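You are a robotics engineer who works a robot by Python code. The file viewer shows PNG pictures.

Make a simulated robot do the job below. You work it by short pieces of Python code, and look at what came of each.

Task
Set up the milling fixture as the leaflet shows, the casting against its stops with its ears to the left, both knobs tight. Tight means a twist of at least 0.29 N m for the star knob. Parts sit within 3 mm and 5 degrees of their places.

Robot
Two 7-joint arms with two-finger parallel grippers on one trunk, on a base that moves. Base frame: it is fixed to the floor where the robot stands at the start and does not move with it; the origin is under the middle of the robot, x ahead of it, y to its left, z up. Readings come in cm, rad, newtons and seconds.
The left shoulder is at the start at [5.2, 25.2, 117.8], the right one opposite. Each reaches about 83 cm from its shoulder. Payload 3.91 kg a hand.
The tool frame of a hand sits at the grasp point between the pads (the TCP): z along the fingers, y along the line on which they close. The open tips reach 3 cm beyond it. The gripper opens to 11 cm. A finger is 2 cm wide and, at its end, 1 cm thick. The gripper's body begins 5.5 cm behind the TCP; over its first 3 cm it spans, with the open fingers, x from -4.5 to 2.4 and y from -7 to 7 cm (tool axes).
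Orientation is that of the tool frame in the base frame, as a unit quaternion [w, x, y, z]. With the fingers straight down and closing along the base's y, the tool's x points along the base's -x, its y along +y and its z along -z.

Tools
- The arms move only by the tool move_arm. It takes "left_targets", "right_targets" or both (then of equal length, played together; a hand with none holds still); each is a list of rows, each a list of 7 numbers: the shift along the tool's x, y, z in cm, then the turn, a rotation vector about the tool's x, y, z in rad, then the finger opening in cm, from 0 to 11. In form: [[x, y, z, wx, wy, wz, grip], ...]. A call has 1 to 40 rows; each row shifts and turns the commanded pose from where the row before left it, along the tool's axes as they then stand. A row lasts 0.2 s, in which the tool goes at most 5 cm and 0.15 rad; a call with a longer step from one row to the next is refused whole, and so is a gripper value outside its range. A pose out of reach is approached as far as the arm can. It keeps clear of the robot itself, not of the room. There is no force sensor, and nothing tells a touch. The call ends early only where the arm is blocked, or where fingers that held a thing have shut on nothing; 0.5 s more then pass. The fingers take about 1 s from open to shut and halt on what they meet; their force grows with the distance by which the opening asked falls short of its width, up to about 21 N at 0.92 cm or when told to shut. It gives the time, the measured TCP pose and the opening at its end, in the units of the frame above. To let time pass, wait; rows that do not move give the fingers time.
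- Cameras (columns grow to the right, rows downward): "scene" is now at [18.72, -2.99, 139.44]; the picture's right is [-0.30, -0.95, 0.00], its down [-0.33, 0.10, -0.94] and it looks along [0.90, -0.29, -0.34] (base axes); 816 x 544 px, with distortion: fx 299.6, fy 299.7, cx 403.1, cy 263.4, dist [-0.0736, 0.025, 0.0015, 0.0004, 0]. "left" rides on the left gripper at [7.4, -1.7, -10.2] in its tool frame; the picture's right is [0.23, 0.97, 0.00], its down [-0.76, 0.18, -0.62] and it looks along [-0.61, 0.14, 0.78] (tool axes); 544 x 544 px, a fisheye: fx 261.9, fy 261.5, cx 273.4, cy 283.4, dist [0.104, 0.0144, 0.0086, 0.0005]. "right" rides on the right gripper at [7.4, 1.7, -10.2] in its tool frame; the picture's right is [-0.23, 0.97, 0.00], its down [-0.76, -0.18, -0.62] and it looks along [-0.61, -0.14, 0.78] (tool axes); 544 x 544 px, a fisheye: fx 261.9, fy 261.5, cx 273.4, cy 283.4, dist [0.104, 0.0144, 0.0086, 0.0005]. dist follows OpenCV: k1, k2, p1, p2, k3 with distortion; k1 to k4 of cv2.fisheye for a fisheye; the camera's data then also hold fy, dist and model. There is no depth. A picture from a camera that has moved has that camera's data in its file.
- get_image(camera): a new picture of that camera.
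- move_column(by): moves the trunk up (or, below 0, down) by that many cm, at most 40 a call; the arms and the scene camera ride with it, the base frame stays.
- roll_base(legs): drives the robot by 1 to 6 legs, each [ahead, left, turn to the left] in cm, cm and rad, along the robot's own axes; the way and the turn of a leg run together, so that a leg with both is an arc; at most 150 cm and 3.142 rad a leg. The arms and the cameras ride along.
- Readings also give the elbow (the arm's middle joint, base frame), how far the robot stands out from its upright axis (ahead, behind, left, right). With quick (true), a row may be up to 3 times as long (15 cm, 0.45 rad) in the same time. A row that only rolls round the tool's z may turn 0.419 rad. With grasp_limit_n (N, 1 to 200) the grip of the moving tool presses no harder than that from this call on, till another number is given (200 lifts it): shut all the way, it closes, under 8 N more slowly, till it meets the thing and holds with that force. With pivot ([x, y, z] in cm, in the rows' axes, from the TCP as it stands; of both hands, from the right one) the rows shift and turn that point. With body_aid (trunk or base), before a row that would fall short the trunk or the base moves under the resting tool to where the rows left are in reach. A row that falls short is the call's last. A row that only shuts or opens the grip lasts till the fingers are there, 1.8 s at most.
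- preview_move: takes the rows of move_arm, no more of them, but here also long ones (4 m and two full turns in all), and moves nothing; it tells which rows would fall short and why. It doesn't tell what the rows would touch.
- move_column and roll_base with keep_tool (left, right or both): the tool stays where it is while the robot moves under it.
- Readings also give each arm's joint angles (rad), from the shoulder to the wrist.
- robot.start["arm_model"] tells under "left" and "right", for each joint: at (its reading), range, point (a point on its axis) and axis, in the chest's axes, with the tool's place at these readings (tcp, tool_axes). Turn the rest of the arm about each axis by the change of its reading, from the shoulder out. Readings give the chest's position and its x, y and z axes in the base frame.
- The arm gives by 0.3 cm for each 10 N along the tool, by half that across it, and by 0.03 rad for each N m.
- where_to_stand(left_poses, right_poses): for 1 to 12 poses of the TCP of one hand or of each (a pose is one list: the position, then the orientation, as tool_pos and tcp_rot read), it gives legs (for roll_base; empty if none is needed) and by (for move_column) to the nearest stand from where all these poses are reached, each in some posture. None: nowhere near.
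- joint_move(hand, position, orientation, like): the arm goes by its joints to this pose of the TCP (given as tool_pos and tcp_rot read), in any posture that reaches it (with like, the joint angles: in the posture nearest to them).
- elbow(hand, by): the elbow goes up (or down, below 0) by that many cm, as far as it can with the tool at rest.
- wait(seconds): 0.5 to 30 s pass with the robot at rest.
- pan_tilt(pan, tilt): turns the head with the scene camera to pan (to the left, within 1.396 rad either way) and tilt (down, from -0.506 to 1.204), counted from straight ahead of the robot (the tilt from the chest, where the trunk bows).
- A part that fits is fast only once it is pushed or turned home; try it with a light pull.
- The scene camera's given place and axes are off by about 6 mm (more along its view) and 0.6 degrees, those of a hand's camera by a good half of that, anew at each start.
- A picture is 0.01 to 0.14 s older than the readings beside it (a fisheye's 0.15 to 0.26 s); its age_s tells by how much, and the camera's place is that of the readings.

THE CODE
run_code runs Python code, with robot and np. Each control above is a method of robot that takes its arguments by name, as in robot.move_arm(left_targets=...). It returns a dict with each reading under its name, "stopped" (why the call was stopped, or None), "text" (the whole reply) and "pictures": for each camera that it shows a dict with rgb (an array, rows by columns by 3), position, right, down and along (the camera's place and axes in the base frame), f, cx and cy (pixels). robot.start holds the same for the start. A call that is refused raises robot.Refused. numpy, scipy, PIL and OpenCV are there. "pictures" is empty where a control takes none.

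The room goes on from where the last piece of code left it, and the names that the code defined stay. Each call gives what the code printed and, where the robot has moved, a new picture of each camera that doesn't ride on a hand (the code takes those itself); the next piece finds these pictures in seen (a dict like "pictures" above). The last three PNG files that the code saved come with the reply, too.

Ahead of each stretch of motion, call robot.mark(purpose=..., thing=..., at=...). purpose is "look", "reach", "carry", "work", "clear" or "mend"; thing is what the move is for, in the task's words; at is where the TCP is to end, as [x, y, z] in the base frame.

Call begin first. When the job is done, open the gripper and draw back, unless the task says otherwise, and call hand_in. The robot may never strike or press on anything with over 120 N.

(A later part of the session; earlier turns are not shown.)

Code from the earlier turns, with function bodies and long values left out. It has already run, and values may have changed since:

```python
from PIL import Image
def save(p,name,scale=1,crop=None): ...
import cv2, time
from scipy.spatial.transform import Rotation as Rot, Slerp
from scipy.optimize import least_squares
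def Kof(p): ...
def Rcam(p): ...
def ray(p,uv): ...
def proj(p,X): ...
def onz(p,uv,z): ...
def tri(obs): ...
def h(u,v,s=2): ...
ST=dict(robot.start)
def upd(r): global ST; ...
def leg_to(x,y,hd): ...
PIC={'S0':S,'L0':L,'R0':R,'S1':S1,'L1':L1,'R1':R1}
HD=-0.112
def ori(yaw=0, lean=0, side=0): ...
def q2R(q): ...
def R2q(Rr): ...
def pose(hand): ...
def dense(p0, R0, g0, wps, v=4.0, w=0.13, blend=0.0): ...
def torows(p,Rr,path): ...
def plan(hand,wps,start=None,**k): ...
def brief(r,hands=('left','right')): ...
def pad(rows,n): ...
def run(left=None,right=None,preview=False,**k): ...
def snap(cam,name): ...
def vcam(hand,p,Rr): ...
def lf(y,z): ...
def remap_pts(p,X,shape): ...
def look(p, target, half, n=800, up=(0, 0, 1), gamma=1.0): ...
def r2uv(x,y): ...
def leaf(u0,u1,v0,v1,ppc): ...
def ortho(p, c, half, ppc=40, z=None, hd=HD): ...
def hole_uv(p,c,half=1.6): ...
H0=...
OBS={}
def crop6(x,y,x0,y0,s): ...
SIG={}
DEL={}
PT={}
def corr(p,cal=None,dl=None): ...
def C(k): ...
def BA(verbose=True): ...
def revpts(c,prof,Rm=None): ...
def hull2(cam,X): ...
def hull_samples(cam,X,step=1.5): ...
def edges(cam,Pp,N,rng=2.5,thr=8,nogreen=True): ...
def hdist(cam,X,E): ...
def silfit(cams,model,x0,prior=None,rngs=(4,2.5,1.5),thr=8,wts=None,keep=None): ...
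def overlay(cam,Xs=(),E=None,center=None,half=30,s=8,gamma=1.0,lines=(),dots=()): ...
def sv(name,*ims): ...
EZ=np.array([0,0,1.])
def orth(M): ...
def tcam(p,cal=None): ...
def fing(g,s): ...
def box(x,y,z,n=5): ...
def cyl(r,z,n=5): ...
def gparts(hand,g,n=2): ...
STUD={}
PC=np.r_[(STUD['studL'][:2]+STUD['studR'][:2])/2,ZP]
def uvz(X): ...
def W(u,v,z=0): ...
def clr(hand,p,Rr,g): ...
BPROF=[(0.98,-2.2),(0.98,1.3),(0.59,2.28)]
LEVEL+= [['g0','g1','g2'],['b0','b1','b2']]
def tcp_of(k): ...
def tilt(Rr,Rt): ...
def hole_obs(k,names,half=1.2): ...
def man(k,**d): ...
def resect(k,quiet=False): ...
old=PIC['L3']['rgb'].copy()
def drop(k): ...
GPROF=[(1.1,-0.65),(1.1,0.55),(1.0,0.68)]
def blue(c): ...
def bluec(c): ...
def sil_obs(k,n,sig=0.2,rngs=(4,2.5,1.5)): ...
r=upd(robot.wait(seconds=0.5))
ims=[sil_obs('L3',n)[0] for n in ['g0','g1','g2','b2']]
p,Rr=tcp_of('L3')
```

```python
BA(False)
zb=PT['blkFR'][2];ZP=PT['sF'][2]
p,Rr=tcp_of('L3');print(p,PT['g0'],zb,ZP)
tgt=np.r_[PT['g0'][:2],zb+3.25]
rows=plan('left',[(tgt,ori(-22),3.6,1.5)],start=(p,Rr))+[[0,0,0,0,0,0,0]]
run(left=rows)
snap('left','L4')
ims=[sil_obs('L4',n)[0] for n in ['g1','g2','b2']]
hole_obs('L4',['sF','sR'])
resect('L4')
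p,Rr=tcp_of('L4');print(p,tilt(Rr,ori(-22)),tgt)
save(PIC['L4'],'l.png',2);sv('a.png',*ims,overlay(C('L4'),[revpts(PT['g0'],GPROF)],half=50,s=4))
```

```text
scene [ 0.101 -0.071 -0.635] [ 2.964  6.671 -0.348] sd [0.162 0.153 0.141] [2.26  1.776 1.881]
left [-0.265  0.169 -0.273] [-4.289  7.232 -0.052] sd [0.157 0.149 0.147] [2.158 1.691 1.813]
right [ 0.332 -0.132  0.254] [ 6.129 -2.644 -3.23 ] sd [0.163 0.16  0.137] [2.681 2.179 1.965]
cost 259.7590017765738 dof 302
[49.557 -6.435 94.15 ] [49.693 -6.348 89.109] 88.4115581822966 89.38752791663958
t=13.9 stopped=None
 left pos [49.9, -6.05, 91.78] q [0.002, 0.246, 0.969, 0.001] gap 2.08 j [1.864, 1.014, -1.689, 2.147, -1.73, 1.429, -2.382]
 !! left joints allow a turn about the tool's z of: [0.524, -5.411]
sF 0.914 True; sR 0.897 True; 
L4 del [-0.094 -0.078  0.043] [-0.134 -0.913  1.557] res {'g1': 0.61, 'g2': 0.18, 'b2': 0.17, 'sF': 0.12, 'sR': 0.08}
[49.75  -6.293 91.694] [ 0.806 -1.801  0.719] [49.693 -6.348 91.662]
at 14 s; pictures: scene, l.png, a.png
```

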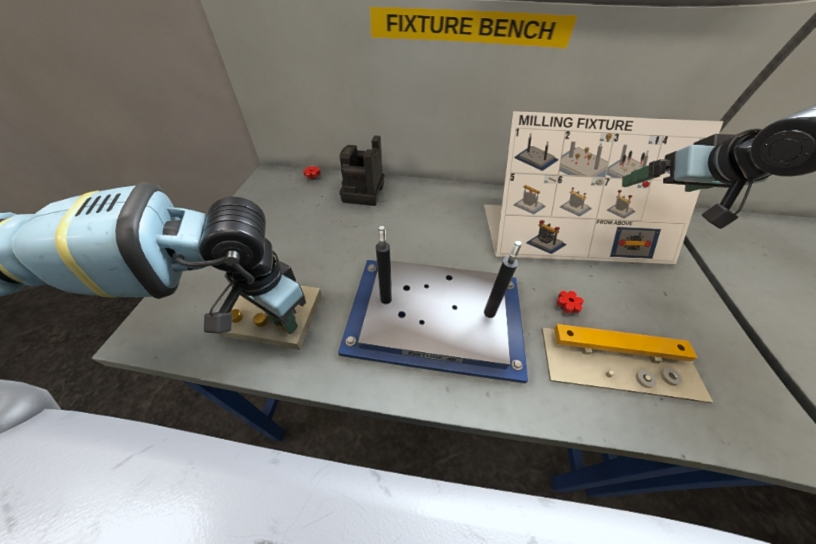

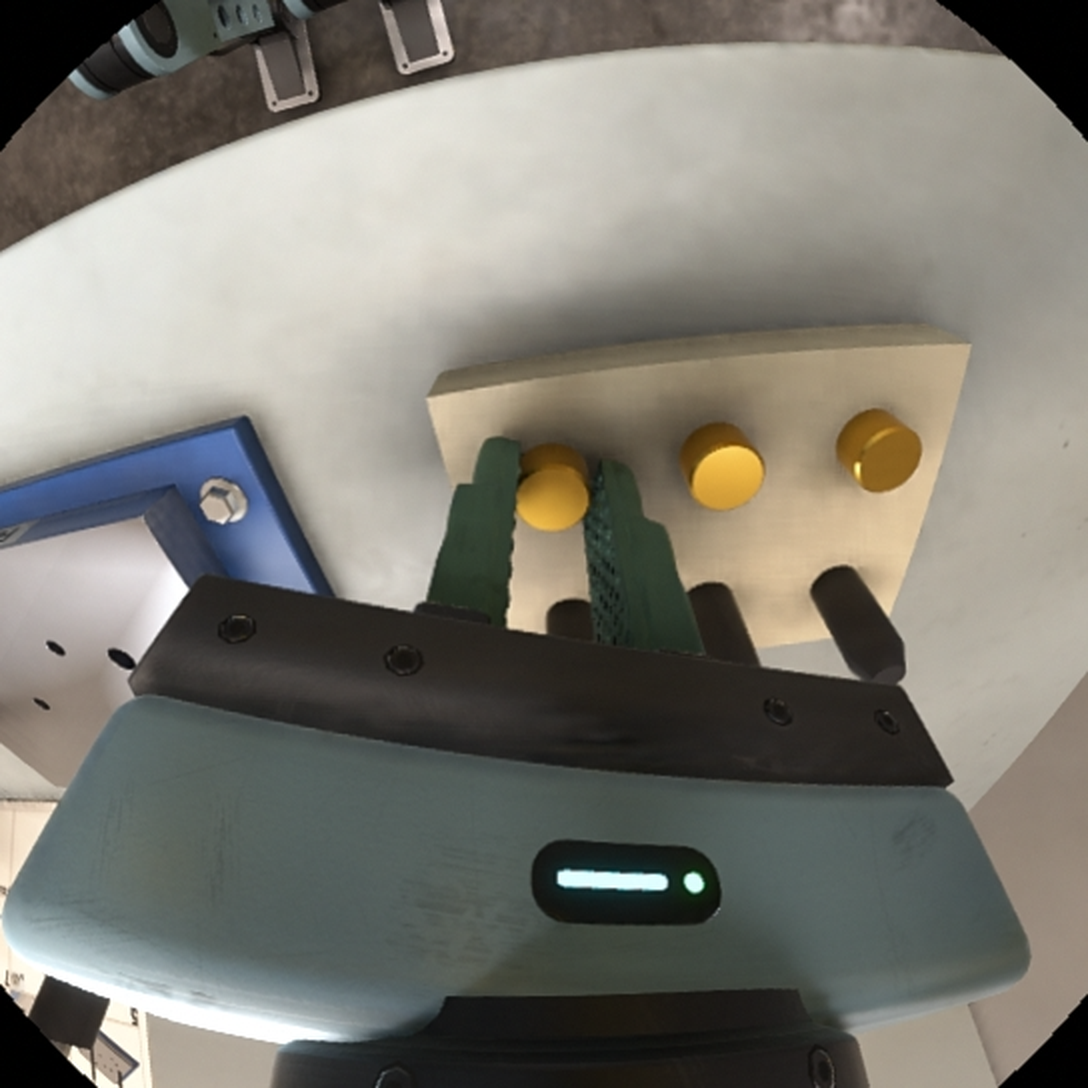

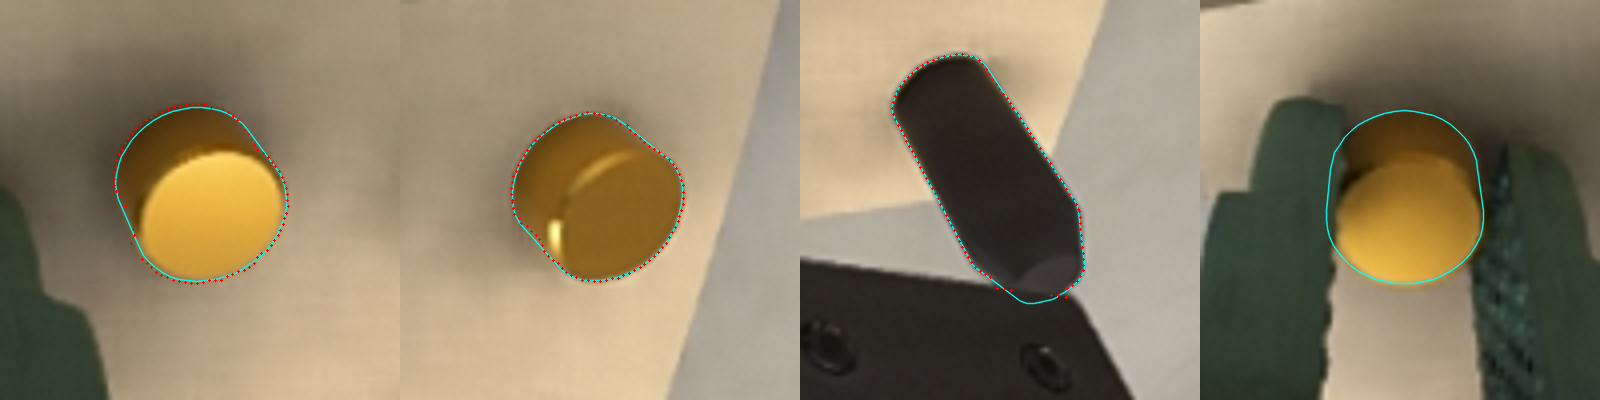

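```python
AM=robot.start['arm_model']
def chest(st=None):
    st=st or ST; return np.array(st['chest position']),orth(np.array(st['chest axes']).T)
def fk(hand,q,ch=None):
    m=AM[hand];cp,cR=ch or chest();Rm=cR.copy();t=cp.copy();pts=[];axs=[];fr=[]
    for i in range(7):
        a=np.array(m['axis'][i]);o=np.array(m['point'][i]);pts.append(Rm@o+t);axs.append(Rm@a)
        Ri=Rot.from_rotvec(a/np.linalg.norm(a)*(q[i]-m['at'][i])).as_matrix()
        t=t+Rm@(o-Ri@o);Rm=Rm@Ri;fr.append((Rm,t))
    return Rm@np.array(m['tcp'])+t,Rot.from_matrix(Rm@orth(np.array(m['tool_axes']).T)),np.array(pts),np.array(axs)
def ik(hand,p,Rr,q0,ch=None,elz=None):
    m=AM[hand];lo,hi=np.array(m['range']).T
    def f(q):
        a,b,pts,_=fk(hand,q,ch)
        return np.r_[a-p,20*(b*Rr.inv()).as_rotvec(),0.05*(q-q0),[] if elz is None else [0.05*(pts[3,2]-elz)]]
    s=least_squares(f,np.clip(q0,lo+.021,hi-.021),bounds=(lo+.02,hi-.02));return s.x,np.linalg.norm(s.fun[:6])
q=np.array(ST['left_joint angles']);a,b,pts,axs=fk('left',q);print(a,tilt(b,ori(-22)),pts,ST['left_elbow'],ST['chest position'],ST['trunk travel left (down, up)'])
def armparts(hand,q,ch=None):
    a,b,pts,axs=fk(hand,q,ch);w=pts[5];d=pts[4]-w;d/=np.linalg.norm(d);ax=axs[5];n=np.cross(d,ax);M=np.c_[ax,n,d];M2=np.c_[n,d,ax]
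    e=pts[3];d2=pts[1]-e;l=np.linalg.norm(d2);d2/=l;ax2=axs[3];M3=np.c_[ax2,np.cross(d2,ax2),d2]
    return [cyl(3.2,(-3,3))@M2.T+w,cyl(1,(-4.8,4.8))@M2.T+w,cyl(3.2,(0,8),9)@M.T+w,revpts([0,0,0],[(5.3,z) for z in range(8,22)])@M.T+w,cyl(6,(-5,l),20)@M3.T+e]
snap('scene','S4')
sv('a.png',overlay(C('S4'),armparts('left',q)[:4],center=(160,260),half=160,s=3),overlay(C('S2'),armparts('left',np.array(PIC['S2']['st']['left_joint angles']))[:4],center=(160,220),half=160,s=3))
def clrX(X):
    best=99
    for s in STUD.values():
        rr=np.hypot(X[:,0]-s[0],X[:,1]-s[1])
        for r0,zt in((1.0,ZP+14),(0.45,107.3)):
            a=rr-r0;b=X[:,2]-zt;best=min(best,np.where((a<0)&(b<0),np.maximum(a,b),np.hypot(np.maximum(a,0),np.maximum(b,0))).min())
    return best
for n,y,ln in [('sB',-22,0),('sR',-42,17),('sF',12,5),('hB',-30,0),('hL',-12,-15),('hF',30,22)]:
    Rr=ori(y,ln);tp=PT[n]+EZ*(0.3 if n[0]=='s' else 1.5)-Rr.apply([0,0,3])
    for elz in (None,110,115,120,125):
        qq,e=ik('left',tp,Rr,q,elz=elz);print(n,elz,qq,round(e,2),fk('left',qq)[2][3],'clear %.1f'%clrX(np.vstack(armparts('left',qq))))
```

```text
[49.817 -6.123 91.66 ] [-0.323 -5.108 -0.06 ] [[ 13.97   -9.515 117.718]
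 [ 14.724  -2.556 117.718]
 [ 20.859   5.302 117.198]
 [ 37.473  21.816 115.397]
 [ 43.291  13.547 113.571]
 [ 49.719  -6.116 110.661]
 [ 49.745  -6.127 105.155]] [37.69, 21.73, 115.36] [10.17, -27.41, 118.48] [-43.8, 7.7]
sB None [ 1.871  0.202 -1.624  1.393 -1.646  1.485 -2.333] 0.0 [ 47.993  -2.399 114.55 ] clear -0.0
sB 110 [ 1.713  0.192 -1.394  1.393 -1.835  1.65  -2.361] 0.0 [ 47.249  -2.597 110.038] clear 0.0
sB 115 [ 1.887  0.201 -1.647  1.393 -1.628  1.468 -2.332] 0.0 [ 48.032  -2.431 114.996] clear 0.1
sB 120 [ 2.058  0.167 -1.898  1.393 -1.417  1.283 -2.341] 0.0 [ 48.057  -3.439 119.953] clear 1.8
sB 125 [ 2.228  0.083 -2.16   1.393 -1.165  1.088 -2.401] 0.0 [ 47.203  -5.802 124.891] clear 3.6
sR None [ 1.841  0.251 -1.64   1.729 -1.913  1.279 -2.352] 0.0 [ 47.831  -0.755 113.525] clear 1.0
sR 110 [ 1.72   0.251 -1.501  1.729 -2.     1.395 -2.4  ] 0.0 [ 47.191  -0.688 110.02 ] clear 0.5
sR 115 [ 1.891  0.246 -1.697  1.729 -1.877  1.229 -2.334] 0.0 [ 47.992  -0.913 114.992] clear 1.3
sR 120 [ 2.058  0.209 -1.891  1.729 -1.756  1.054 -2.286] 0.0 [ 48.064  -2.03  119.963] clear 2.5
sR 125 [ 2.224  0.136 -2.086  1.729 -1.621  0.863 -2.259] 0.0 [ 47.318  -4.146 124.929] clear 4.1
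sF None [ 1.841  0.284 -1.618  1.795 -1.789  1.531 -1.415] 0.0 [ 47.763   0.362 113.621] clear 2.2
sF 110 [ 1.717  0.282 -1.479  1.795 -1.883  1.655 -1.449] 0.0 [ 47.114   0.353 110.017] clear 1.7
sF 115 [ 1.888  0.281 -1.671  1.795 -1.754  1.484 -1.406] 0.0 [ 47.914   0.247 114.994] clear 2.5
sF 120 [ 2.056  0.249 -1.86   1.795 -1.628  1.307 -1.384] 0.0 [ 48.017  -0.718 119.97 ] clear 3.6
sF 125 [ 2.223  0.183 -2.049  1.795 -1.49   1.119 -1.386] 0.0 [ 47.353  -2.628 124.944] clear 5.1
hB None [ 1.887  0.033 -1.607  1.131 -1.623  1.504 -2.568] 0.0 [ 47.588  -8.031 115.097] clear 1.2
hB 110 [ 1.706  0.011 -1.299  1.131 -1.919  1.696 -2.607] 0.0 [ 46.7    -8.546 110.066] clear -0.4
hB 115 [ 1.883  0.033 -1.601  1.131 -1.628  1.507 -2.569] 0.0 [ 47.581  -8.027 115.001] clear 1.2
hB 120 [ 2.058  0.001 -1.901  1.131 -1.337  1.317 -2.586] 0.0 [ 47.457  -8.922 119.936] clear 3.4
hB 125 [ 2.235 -0.095 -2.23   1.131 -0.978  1.118 -2.678] 0.0 [ 46.131 -11.499 124.823] clear 5.3
hL None [ 1.87   0.194 -1.597  1.213 -1.451  1.679 -2.329] 0.0 [ 47.995  -2.683 114.575] clear 1.9
hL 110 [ 1.707  0.176 -1.321  1.213 -1.688  1.852 -2.329] 0.0 [ 47.247  -3.113 110.05 ] clear 0.7
hL 115 [ 1.885  0.193 -1.622  1.213 -1.429  1.663 -2.331] 0.0 [ 48.032  -2.703 114.996] clear 2.0
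hL 120 [ 2.06   0.158 -1.923  1.213 -1.169  1.48  -2.382] 0.0 [ 48.05   -3.708 119.938] clear 3.3
hL 125 [ 2.233  0.061 -2.245  1.213 -0.855  1.299 -2.496] 0.0 [ 47.148  -6.402 124.844] clear 4.5
hF None [ 1.798  0.296 -1.601  1.938 -2.067  1.767 -1.006] 0.0 [ 47.532   0.781 112.299] clear 4.4
hF 110 [ 1.719  0.296 -1.52   1.938 -2.126  1.837 -1.047] 0.0 [ 47.068   0.807 110.009] clear 4.3
hF 115 [ 1.89   0.29  -1.695  1.938 -2.002  1.683 -0.963] 0.0 [ 47.888   0.54  114.989] clear 4.7
hF 120 [ 2.057  0.255 -1.866  1.938 -1.892  1.518 -0.898] 0.0 [ 48.004  -0.5   119.97 ] clear 5.4
hF 125 [ 2.222  0.191 -2.035  1.938 -1.784  1.339 -0.849] 0.0 [ 47.352  -2.385 124.948] clear 6.5
at 14 s; pictures: a.png
```

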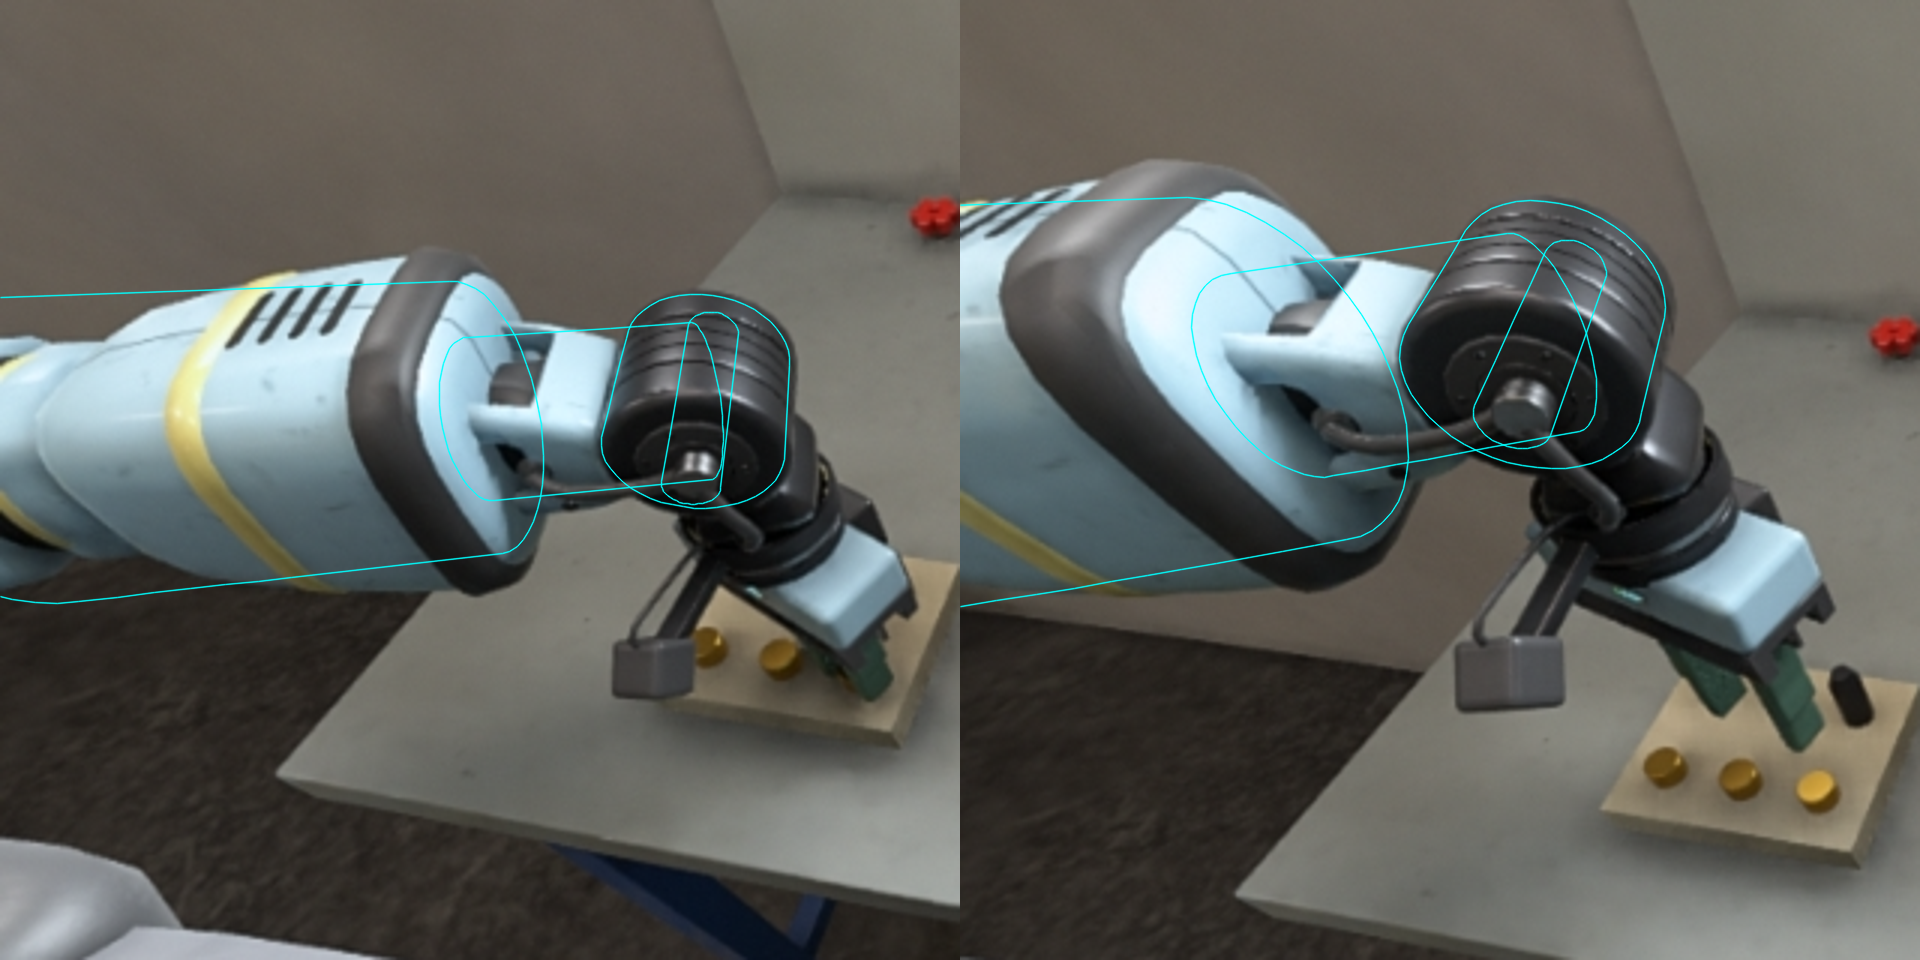

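```python
def armparts(hand,q,ch=None):
    a,b,pts,axs=fk(hand,q,ch);w=pts[5];d=pts[4]-w;d/=np.linalg.norm(d);ax=axs[5];n=np.cross(d,ax);M=np.c_[ax,n,d];M2=np.c_[n,d,ax]
    e=pts[3];d2=pts[1]-e;l=np.linalg.norm(d2);d2/=l;ax2=axs[3];M3=np.c_[ax2,np.cross(d2,ax2),d2]
    return [cyl(3.2,(-3,3))@M2.T+w,cyl(1,(-4.8,4.8))@M2.T+w,cyl(3.2,(0,8),9)@M.T+w,revpts([0,0,0],[(4,8),(5.3,8)]+[(6.3,z) for z in range(9,20)])@M.T+w,cyl(6,(-5,l),20)@M3.T+e]
def flow(start,g0,wps,v=4.4,w=0.135,rad=4.0,v0=1.5,v1=0.9,acc=1.3):
    # rounded-corner path through waypoints, eased at both ends
    Ps=[np.array(start[0],float)];Rs=[start[1]];Gs=[g0]
    for wp in wps:
        Ps.append(np.array(wp[0],float));Rs.append(wp[1] if wp[1] is not None else Rs[-1]);Gs.append(wp[2] if len(wp)>2 and wp[2] is not None else Gs[-1])
    Q=[r_.as_quat() for r_ in Rs]
    for i in range(1,len(Q)):
        if Q[i]@Q[i-1]<0: Q[i]=-Q[i]
    Z=np.c_[np.array(Ps),np.array(Q),np.array(Gs)];pts=[Z[0]]
    ln=[max(np.linalg.norm(Ps[i+1]-Ps[i]),1e-6) for i in range(len(Z)-1)]
    def line(a,b): return [a+(b-a)*s for s in np.linspace(0,1,60)[1:]]
    for i in range(1,len(Z)-1):
        a=Z[i]+(Z[i-1]-Z[i])*min(0.45,rad/ln[i-1]);b=Z[i]+(Z[i+1]-Z[i])*min(0.45,rad/ln[i])
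        pts+=line(pts[-1],a)+[(1-s)**2*a+2*s*(1-s)*Z[i]+s*s*b for s in np.linspace(0,1,30)[1:]]
    pts=np.array(pts+line(pts[-1],Z[-1]));RR=Rot.from_quat(pts[:,3:7])
    ds=np.maximum(np.linalg.norm(np.diff(pts[:,:3],axis=0),axis=1),(RR[:-1].inv()*RR[1:]).magnitude()*v/w)+1e-9
    s=np.r_[0,np.cumsum(ds)];n=1
    while True:
        st=np.array([min(v,v0+acc*i,v1+acc*(n-1-i)) for i in range(n)])
        if st.sum()>=s[-1]: break
        n+=1
    ss=np.cumsum(st)*s[-1]/st.sum();O=np.c_[[np.interp(ss,s,pts[:,j]) for j in range(8)]].T
    return [(o[:3],Rot.from_quat(o[3:7]),o[7]) for o in O]
def check(hand,path,g=None,q=None,ch=None,show=True):
    q=np.array(ST[hand+'_joint angles']) if q is None else q;a=[];b=[];es=[]
    for p,Rr,gg in path:
        q,e=ik(hand,p,Rr,q,ch);es.append(e)
        a.append(clrX(Rr.apply(np.vstack(gparts(hand,gg if g is None else g,9)))+p));b.append(clrX(np.vstack(armparts(hand,q,ch))))
    if show: print('n',len(path),'hand',np.round(a,1),'\n arm',np.round(b,1),'\n ikerr %.2f'%max(es),'q',q,'elbow',fk(hand,q,ch)[2][3])
    return q
def rows_of(start,path,settle=False):
    rows=torows(start[0],start[1],path)
    return rows+([[0,0,0,0,0,0,rows[-1][6]]]*2 if settle else [])
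BA(False);zb=PT['blkFR'][2];ZP=PT['sF'][2];PC[2]=ZP
p,Rr=tcp_of('L4')
HELD=Rr.inv().apply(PT['g0']-p);HELDR=Rr.inv();print('held',HELD)
robot.mark(purpose='carry',thing='rest button',at=[float(a) for a in PT['sB']+EZ*3.25])
run(left=plan('left',[(p+EZ*2,Rr,0,1.0),(p+EZ*5,Rr,0,2.0)],start=(p,Rr)))
r=upd(robot.elbow(hand='left',by=14));brief(r,['left']);print(r['left_elbow'])
snap('left','L5');snap('scene','S5');st=tcp_of('L5');print(st[0])
Rt=ori(-22)
path=flow(st,0,[(W(-9.5,14,9),Rt),(W(-7.5,0.5,9),Rt),(W(1,0.5,8),Rt),(PT['sB']+EZ*6.5,Rt)])
check('left',path,2.1)
ctr=st[0]+st[1].apply(HELD)
sv('a.png',overlay(C('L5'),[revpts(ctr,GPROF)],half=50,s=6),overlay(C('S5'),[revpts(ctr,GPROF),revpts(ctr,[(.4,-.65),(.4,-2.25)])],half=20,s=15))
```

```text
scene [ 0.096 -0.081 -0.621] [3.281 6.722 0.054] sd [0.158 0.152 0.14 ] [2.222 1.771 1.857]
left [-0.276  0.178 -0.271] [-5.135  7.585  0.087] sd [0.154 0.145 0.146] [2.041 1.65  1.753]
right [ 0.331 -0.114  0.27 ] [ 5.918 -2.594 -2.881] sd [0.16  0.159 0.136] [2.665 2.172 1.947]
cost 268.68549008803063 dof 312
held [ 0.003 -0.081  2.575]
t=15.2 stopped=None
 left pos [49.8, -6.18, 96.74] q [0.001, 0.246, 0.969, 0.002] gap 2.08 j [1.943, 1.028, -1.618, 2.173, -1.62, 1.524, -2.384]
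 !! left joints allow a turn about the tool's z of: [0.524, -5.411]
t=17.1 stopped=None
 left pos [49.83, -6.17, 96.69] q [0.001, 0.246, 0.969, 0.002] gap 2.08 j [2.639, 0.796, -2.48, 2.173, -1.375, 1.014, -2.423]
[37.59, 17.59, 131.43]
[49.836 -6.112 96.53 ]
n 12 hand [10.9  9.1  6.6  5.1  3.5  2.7  2.8  3.1  1.6  1.8  2.8  3.3] 
 arm [15.6 13.8 11.5  9.9  9.   8.7  9.6  9.6  8.5  7.2  6.5  6.2] 
 ikerr 0.00 q [ 2.292  0.09  -2.149  1.406 -1.112  1.123 -2.418] elbow [ 46.716  -5.509 126.968]
at 17 s; pictures: scene, a.png
```

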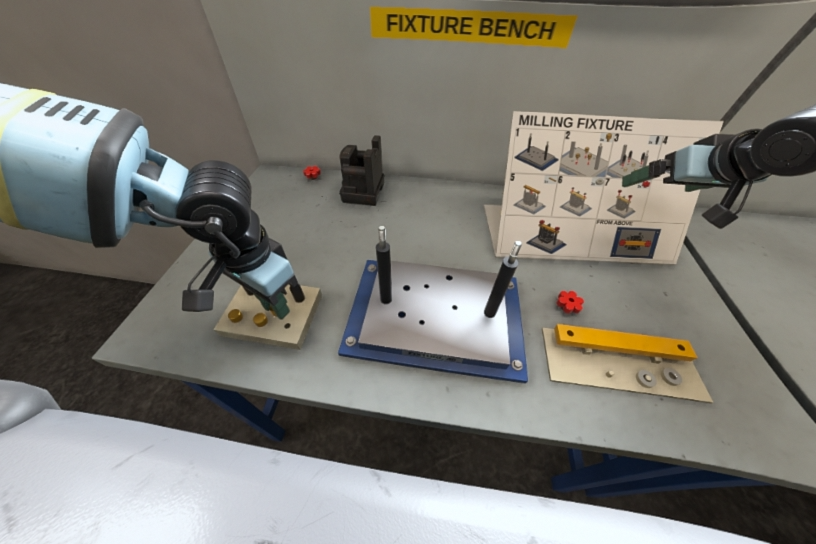

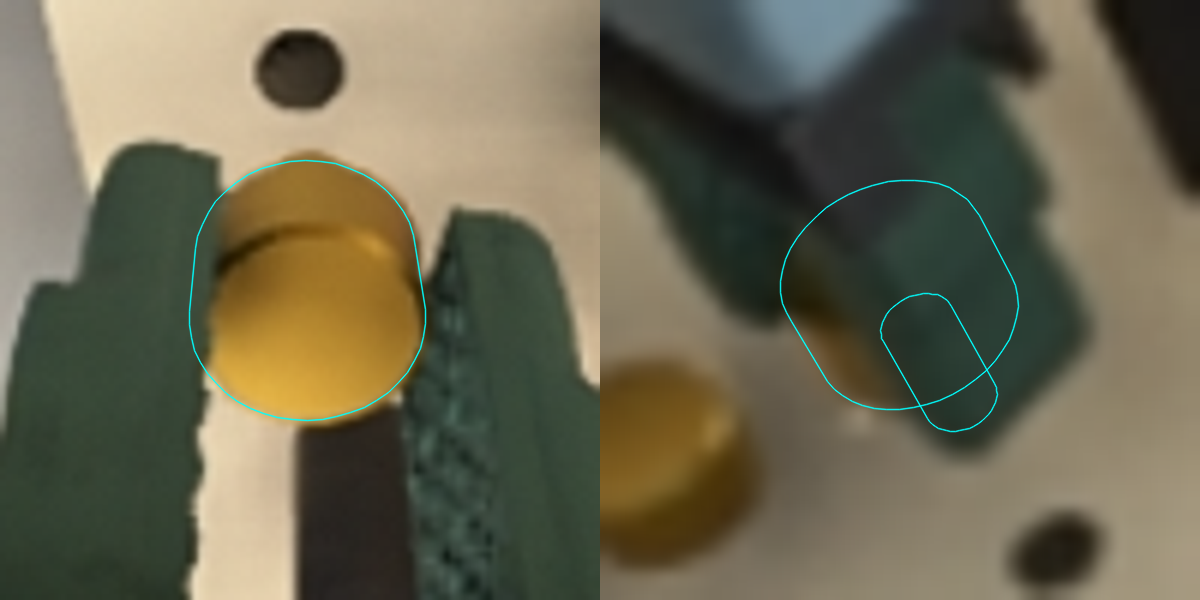

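```python
def seat(n,Rt,hh=0.0,half=0.65): return PT[n]+EZ*(half+hh)-Rt.apply(HELD)
path=flow(st,0,[(W(-10,14,10),Rt),(W(-8.5,0,10),Rt),(W(1,-0.3,9),Rt),(seat('sB',Rt,4.1),Rt)],v=3.8)
check('left',path,2.1)
run(left=rows_of(st,path,True));print(ST['left_elbow'])
snap('left','L6')
hole_obs('L6',list(H0));resect('L6')
st=tcp_of('L6');print(st[0],tilt(st[1],Rt),seat('sB',Rt,4.1))
save(PIC['L6'],'l.png',2)
```

```text
n 13 hand [10.9  9.   6.8  5.7  4.6  3.5  3.8  4.2  3.8  2.1  2.2  2.9  3.3] 
 arm [15.7 14.  12.1 10.9 10.2  9.9 10.5 11.3 10.7  9.2  7.8  7.1  6.9] 
 ikerr 0.00 q [ 2.308  0.094 -2.145  1.408 -1.1    1.133 -2.424] elbow [ 46.577  -5.378 127.476]
t=18.6 stopped=stopped in row 5 (left hand): the held thing left the tool; the commanded pose is now the measured one
 left pos [46.37, -17.8, 99.43] q [0.001, 0.246, 0.969, 0.002] gap 0.0 j [2.47, 0.564, -2.126, 2.173, -1.346, 1.127, -2.091]
 !! left joints allow a turn about the tool's z of: [0.873, -5.236]
 !! stopped in row 5 (left hand): the held thing left the tool; the commanded pose is now the measured one
[42.98, 10.18, 130.94]
hB None False; sR None False; sF 0.940 True; hF 1.340 True; sB None False; hL None False; 
L6 del [-0.093  0.053 -0.046] [ 1.154  1.399 -0.585] res {'sF': 0.1, 'hF': 0.08}
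[ 46.542 -17.913  99.258] [ 2.819 -1.222 -0.992] [ 59.014 -31.056  96.698]
at 19 s; pictures: scene, l.png
```

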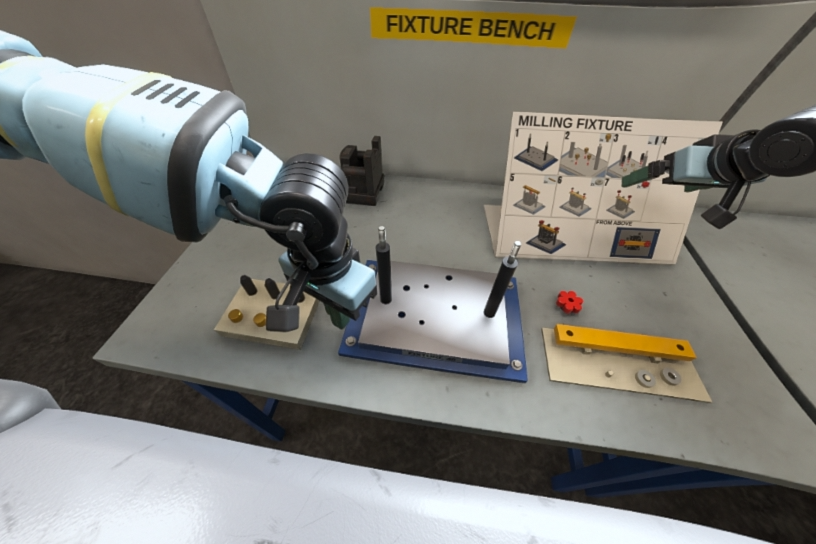

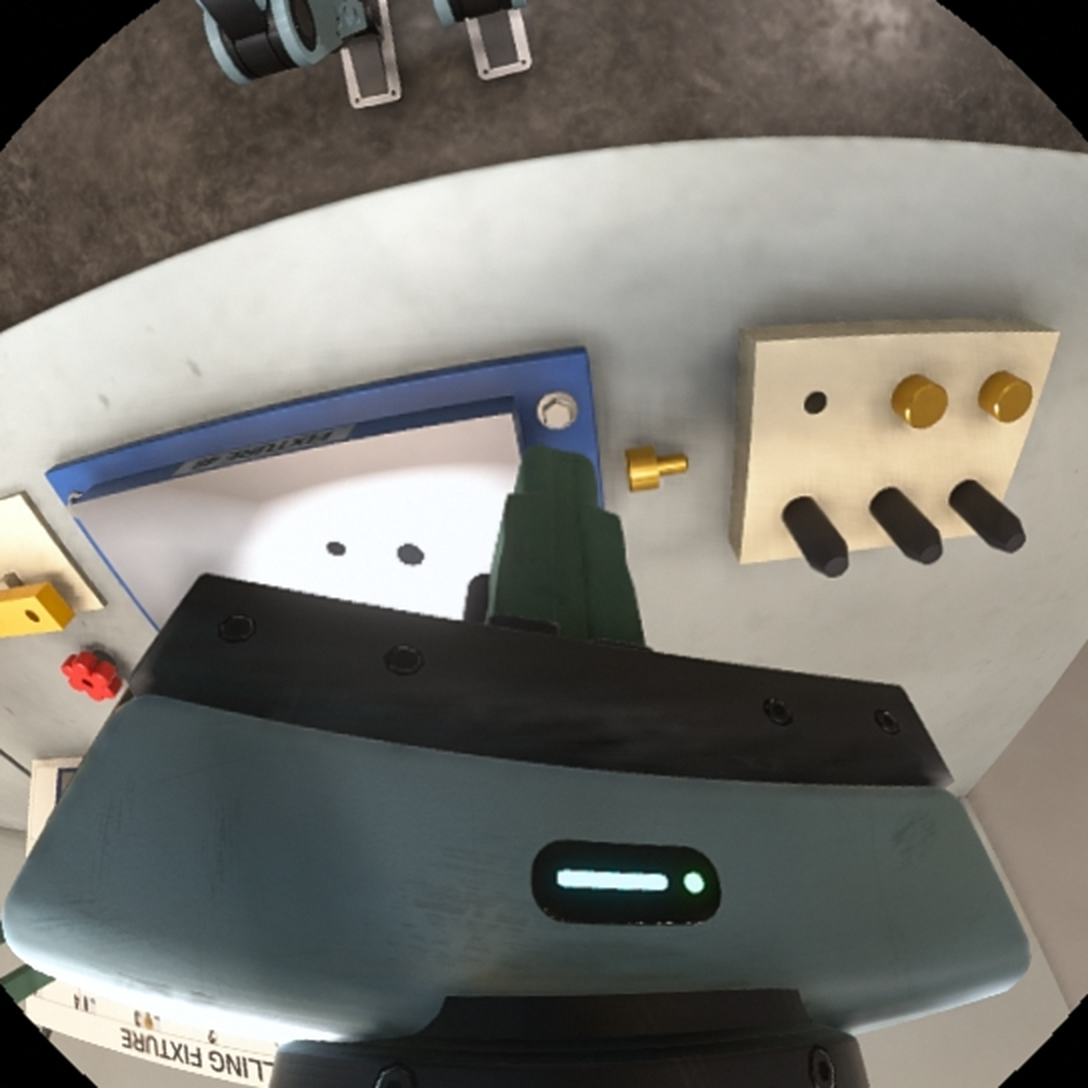

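```python
print(np.array(rows_of(tcp_of('L5'),path,True)).tolist()[:6])
snap('scene','S6');snap('left','L6b')
for n in ['g1','g2','b0','b1','b2']: sil_obs('L6',n)
resect('L6')
ZT=PT['tabL'][2];print(ZT)
c=C('L6');print(onz(c,h(630,470),ZT+1.1),onz(c,h(688,464),ZT+1.1))
sv('a.png',overlay(c,center=h(655,468),half=30,s=12),overlay(C('L6b'),center=h(655,468),half=30,s=12))
save(PIC['S6'],'s.png',5,(200,230,420,400))
```

```text
[[-0.260826565291513, -1.3770327257323616, -0.3228679424490121, 0.00044195014709726507, 0.00019325727307917552, -0.00016139012160768478, 0.0], [-0.4863450074387476, -2.570805749454252, -0.6016447751084669, 0.0008249740949535717, 0.0003607471227215129, -0.0003012617381896656, 0.0], [-0.6586943541299322, -3.4898218189205825, -0.8138771203719115, 0.0011196081412974072, 0.0004895855736795613, -0.0004088553771588714, 0.0], [-0.7812584334627724, -3.4812996221833137, -0.7240213745568906, 0.0009998019421678238, 0.0004371963630551597, -0.0003651048836387118, 0.0], [-1.2623580707996924, -3.3928777269277273, -0.3680947625017815, 0.0005095404218064402, 0.0002228133491722846, -0.0001860725495385176, 0.0], [-1.6675454983387865, -3.2378904656412795, -0.041706123929009103, 5.778465115261938e-05, 2.5268243897945656e-05, -2.1101637679879644e-05, 0.0]]
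L6 del [-0.148  0.073 -0.006] [0.481 1.386 1.305] res {'sF': 0.1, 'hF': 0.09, 'g1': 0.08, 'g2': 0.1, 'b0': 0.06, 'b1': 0.07, 'b2': 0.06}
86.41156149174178
[ 51.719 -15.217  87.512] [ 52.084 -12.394  87.512]
at 20 s; pictures: a.png, s.png
```

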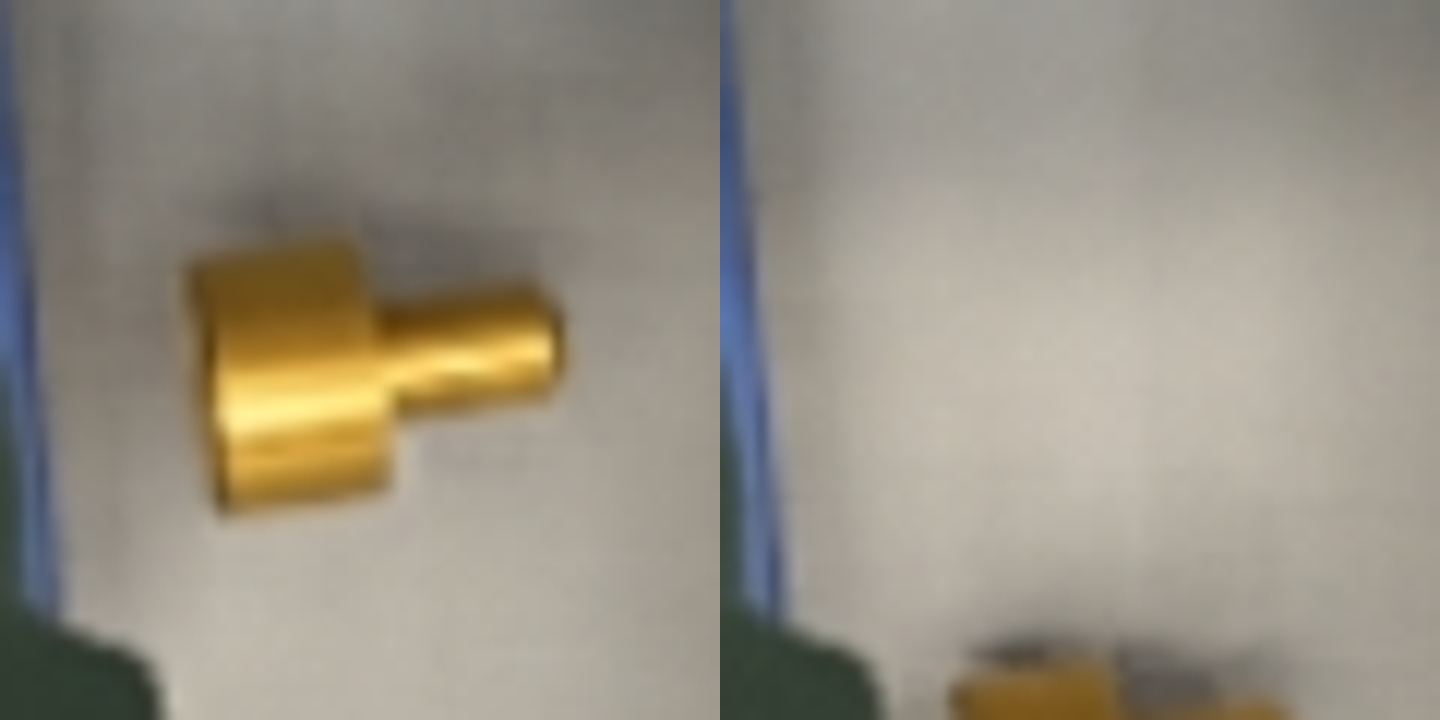

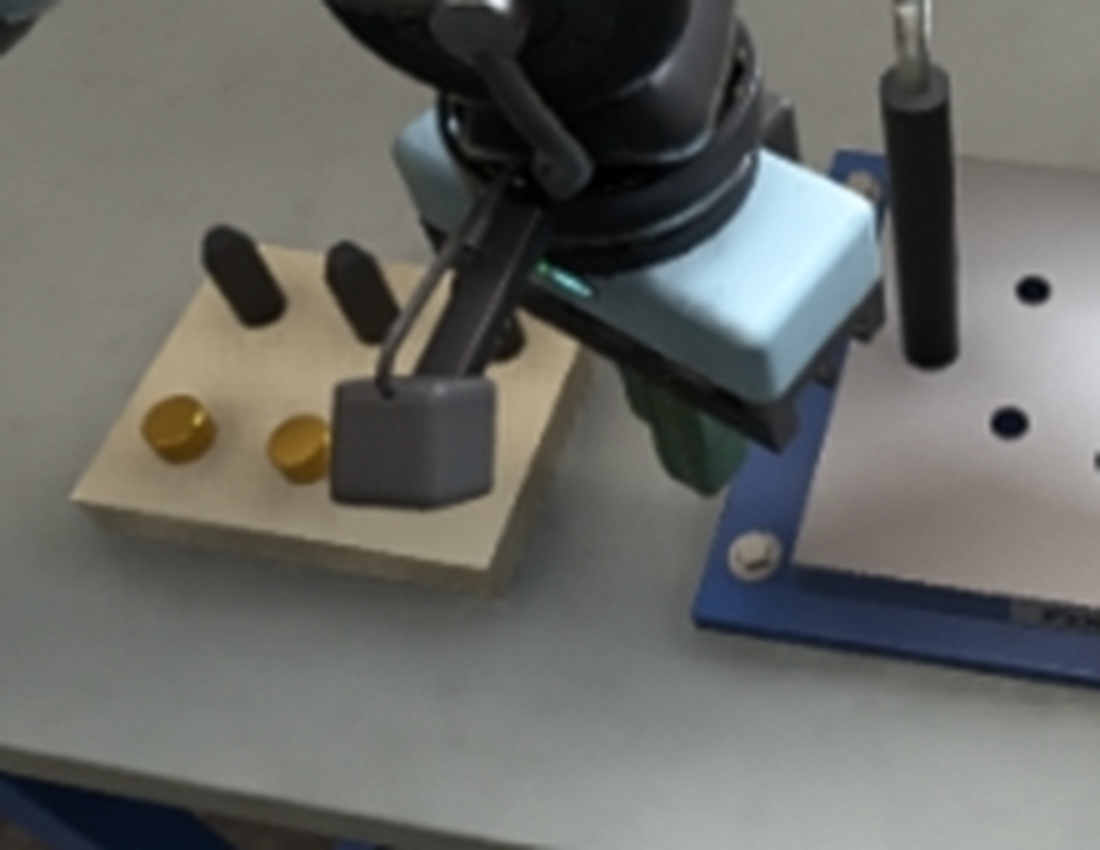

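```python
ims=[]
for i in range(3):
    r=robot.get_image(camera='left');p=r['pictures']['left'];print(r.get('time_s'),r['text'][:100])
    ims.append(np.array(Image.fromarray(p['rgb']).crop((280,190,410,340)).resize((520,600),Image.BICUBIC)))
sv('a.png',*ims)
```

```text
None taken
None taken
None taken
at 20 s; pictures: a.png
```

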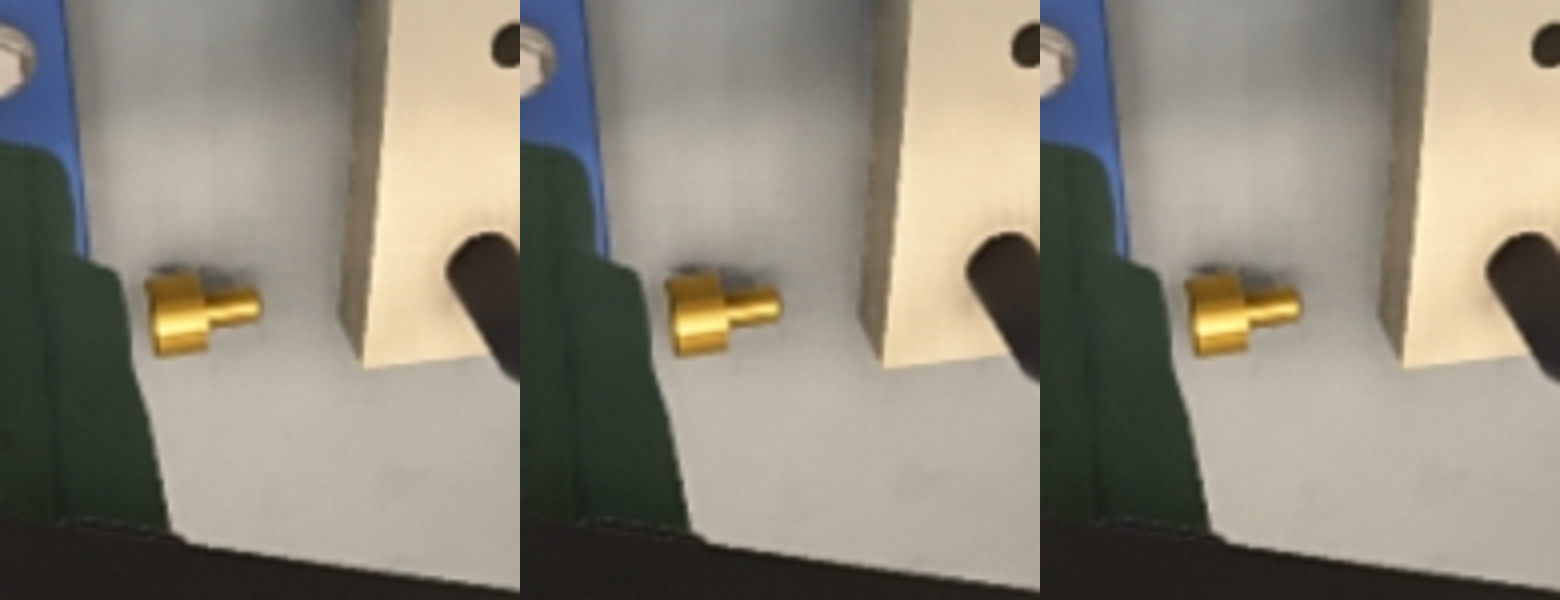

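```python
snap('left','L7')
for n in ['g1','g2','b0','b1','b2']: sil_obs('L7',n)
hole_obs('L7',['sF','hF']);resect('L7')
def unionfit(cams,model,x0,prior=None,rngs=(4,2.5,1.5),thr=8,keep=None):
    x=np.array(x0,float)
    for rng in rngs:
        Es=[]
        for c in cams:
            Xs=model(x);E=[]
            for i,X in enumerate(Xs):
                Pp,N=hull_samples(c,X,1.0);ok=np.ones(len(Pp),bool)
                for j,Y in enumerate(Xs):
                    if j!=i: ok&=hdist(c,Y,Pp)>1.2
                if keep: ok&=keep(c,Pp)
                E.append(edges(c,Pp[ok],N[ok],rng=rng,thr=thr) if ok.any() else np.zeros((0,2)))
            Es.append(E)
        def f(y):
            Xs=model(y);r=[hdist(c,X,e) for c,E in zip(cams,Es) for X,e in zip(Xs,E) if len(e)]
            if prior is not None: r.append((y-np.array(x0))*np.array(prior))
            return np.concatenate(r)
        s=least_squares(f,x,loss='cauchy',f_scale=0.4);x=s.x
    return x,[np.vstack(E) for E in Es],np.median(abs(s.fun))
def axisR(a):
    a=np.array(a,float)/np.linalg.norm(a);return Rot.align_vectors([a],[[0,0,1]])[0].as_matrix()
def button(c,up,L=1.6,rs=0.42,hh=0.68): 
    M=axisR(up);return [revpts(c,[(1.1,-0.65),(1.1,hh-0.1),(1.0,hh)],M),revpts(c,[(rs,-0.65),(rs,-0.65-L+0.15),(rs-0.15,-0.65-L)],M)]
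c=C('L7');a=onz(c,crop6(177,315,280,190,4),ZT+1.1);b=onz(c,crop6(260,303,280,190,4),ZT+1.1);print(a,b)
m=lambda x:button([x[0],x[1],ZT+1.1],[np.cos(x[2]),np.sin(x[2]),0],x[3],x[4],x[5])
x,Es,e=unionfit([bluec(c)],m,[a[0],a[1],np.arctan2(*(a-b)[1::-1]),1.6,0.42,0.68]);print(x,e,uvz([x[0],x[1],ZT+1.1]),np.degrees(x[2]-HD))
LY=x
sv('a.png',overlay(c,m(x),Es[0],half=25,s=14))
print(uvz(PT['b0']),uvz(PT['blkFR']),uvz(PT['blkBR']),uvz(PT['blueFL']),uvz(PT['stFL']))
```

```text
sF 0.921 True; hF 1.352 True; 
L7 del [-0.124  0.027 -0.027] [0.196 1.617 1.034] res {'g1': 0.1, 'g2': 0.11, 'b0': 0.09, 'b1': 0.07, 'b2': 0.08, 'sF': 0.08, 'hF': 0.07}
[ 55.926 -14.991  87.512] [ 56.111 -12.769  87.512]
[ 55.895 -15.148  -1.69    1.768   0.459   0.534] 0.19950508629727892 [-0.492 17.999 -1.862] -90.38427423461195
[-1.582 26.052  1.244] [-10.632  23.081  -0.974] [ 1.424 23.116 -0.971] [-10.544  16.045  -2.41 ] [-9.102 12.574 -0.002]
at 20 s; pictures: a.png
```

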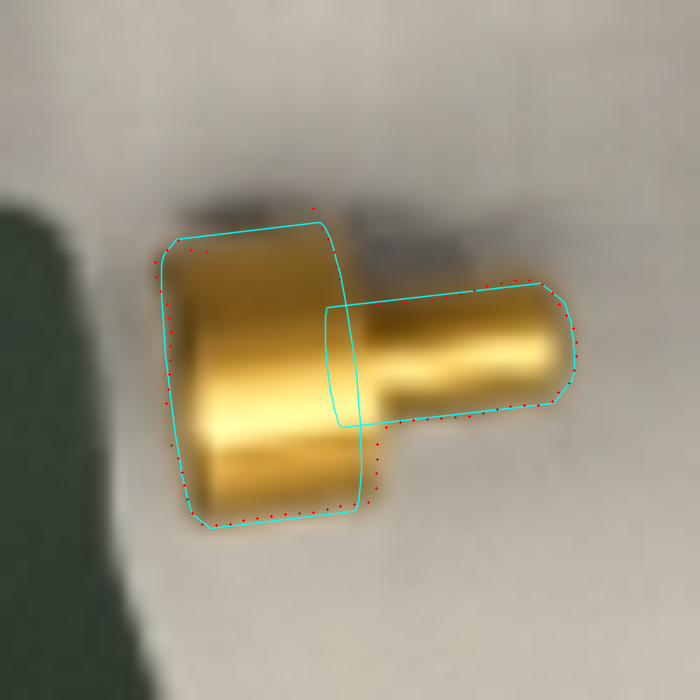

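```python
BODY={'left':np.array([(203,573),(560,635),(900,680),(955,790),(1030,940),(1088,1088),(0,1088),(0,900),(125,690)])/2.,
      'right':np.array([(175,705),(540,665),(915,598),(990,740),(1088,930),(1088,1088),(0,1088),(25,990),(110,820)])/2.}
def visible(k,X,margin=2):
    c=C(k);hd=c['cam'];uv=proj(c,X).reshape(-1,2)
    if uv.min()<4 or uv.max()>540 or np.max(np.hypot(uv[:,0]-c['cx'],uv[:,1]-c['cy']))>320: return False
    if any(cv2.pointPolygonTest(BODY[hd].astype(np.float32),(float(a),float(b)),True)>-margin for a,b in uv): return False
    g=c['st'][hd+'_finger_gap'];tc=tcam(PIC[k])
    for Y in gparts(hd,g)[6:]+OCC.get(hd,[]):
        if hdist(tc,Y,uv).min()<margin: return False
    for s in STUD.values():
        if np.linalg.norm(s[:2]-c['position'][:2])<np.linalg.norm(X.mean(0)[:2]-c['position'][:2]):
            for z0 in (0,4,8,12):
                if hdist(c,revpts([s[0],s[1],ZP],[(1,z0),(1,z0+4)]),uv).min()<margin: return False
    return True
OCC={}
AVAIL=set(H0)|{'g1','g2','b0','b1','b2'}
def locate(hand,k,Rt=None):
    snap(hand,k);drop(k)
    for it in range(2):
        for n in sorted(AVAIL):
            if n[0] in 'gb':
                if visible(k,revpts(PT[n],GPROF if n[0]=='g' else BPROF)[::3],1): sil_obs(k,n,0.25 if n[0]=='g' else 0.15)
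            elif visible(k,revpts(PT[n],[(0.5 if n[0]=='s' else 0.7,0)])[::4],2):
                uv,dm,im=hole_uv(C(k),PT[n],1.2 if it==0 else 0.9)
                if uv is not None and abs(dm-DIA[n[0]])<0.09: OBS[(k,n)]=uv;SIG[(k,n)]=0.15
        if any(kk==k for kk,_ in OBS): resect(k,quiet=it==0)
    st=tcp_of(k);print(' tcp',st[0],'uvz',uvz(st[0]),'tilt',tilt(st[1],Rt) if Rt is not None else '');return st
DIA={'s':0.93,'h':1.33}
PT['k0']=np.r_[PT['g0'][:2],zb];LEVEL[1].append('k0')
for k in ['L5','L6','L7']:
    uv,dm,im=hole_uv(C(k),PT['k0'],1.2);print(k,dm);OBS[(k,'k0')]=uv;SIG[(k,'k0')]=0.15
DIA['k']=dm;AVAIL.add('k0')
for n in ['g1','g2','b2']: sil_obs('L5',n)
hole_obs('L5',['sF','sR','hF'])
BA(False);zb=PT['blkFR'][2];ZP=PT['sF'][2];PC[2]=ZP;print(PT['k0'],PT['g0'],zb,ZP)
st=tcp_of('L7');Rt=ori(-22)
tg=np.r_[PT['g1'][:2],zb+3.2]
robot.mark(purpose='reach',thing='rest button',at=tg.tolist())
path=flow(st,0,[(tg+[-0.5,-2,7],Rt,3.6),(tg+EZ*2.2,Rt,3.6)])
run(left=rows_of(st,path,True))
st=locate('left','L8',Rt);print(tg)
```

```text
L5 1.0990841724215146
L6 1.0943678297384807
L7 1.089996169801068
sF 0.929 True; sR 0.891 True; hF None False; 
scene [ 0.16  -0.073 -0.587] [ 3.404  6.325 -0.392] sd [0.153 0.15  0.138] [2.2   1.756 1.82 ]
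left [-0.348  0.14  -0.256] [-4.932  8.044 -0.856] sd [0.147 0.139 0.144] [1.982 1.552 1.649]
right [ 0.275 -0.1    0.32 ] [ 5.605 -2.419 -3.332] sd [0.155 0.158 0.133] [2.647 2.163 1.919]
cost 281.15477478389187 dof 354
[49.784 -6.385 88.322] [49.775 -6.389 89.037] 88.32100268954837 89.32218938748376
t=22.1 stopped=None
 left pos [50.32, -1.34, 93.88] q [0.001, 0.246, 0.969, -0.001] gap 3.61 j [2.307, 1.091, -2.145, 2.149, -1.583, 1.258, -2.517]
 !! left joints allow a turn about the tool's z of: [0.349, -5.411]
L8 del [ 0.101  0.044 -0.017] [ 1.137 -0.697 -0.111] res {'g1': 0.21, 'g2': 0.1, 'hF': 0.07, 'sF': 0.23, 'sR': 0.14}
 tcp [50.38  -1.467 93.814] uvz [-7.501 30.978  4.492] tilt [-4.197 -1.647 -1.363]
[50.348 -1.421 91.521]
at 22 s; pictures: scene
```

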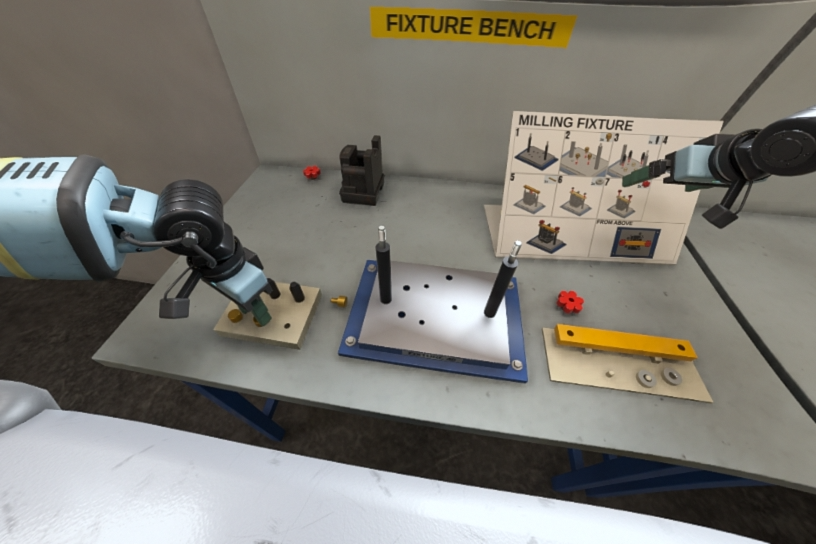

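```python
print(ST['left_elbow'])
tg=np.r_[PT['g1'][:2],zb+3.12]
run(left=plan('left',[(tg,Rt,3.6,1.3)],start=st)+[[0,0,0,0,0,0,0]])
AVAIL.discard('g1')
st=locate('left','L9',Rt)
HELD=st[1].inv().apply(PT['g1']-st[0]);HUP=st[1].inv().apply(EZ);print(HELD,HUP)
tc=tcam(PIC['L9'])
sv('a.png',overlay(tc,button(HELD,HUP),half=40,s=8))
print(ST['left_elbow'])
```

```text
[34.93, 23.73, 122.17]
t=23.4 stopped=None
 left pos [50.19, -1.23, 91.44] q [0.0, 0.246, 0.969, 0.003] gap 2.05 j [2.251, 1.075, -2.161, 2.135, -1.637, 1.22, -2.501]
 !! left joints allow a turn about the tool's z of: [0.524, -5.411]
L9 del [-0.061  0.017  0.06 ] [-0.757  0.113 -1.314] res {'g2': 0.13, 'hF': 0.06, 'k0': 0.08}
 tcp [50.327 -1.383 91.367] uvz [-7.563 31.055  2.044] tilt [ 4.182 -0.703 -1.936]
[-0.04  -0.033  2.329] [ 0.001  0.004 -1.   ]
[35.39, 23.41, 121.13]
at 23 s; pictures: scene, a.png
```

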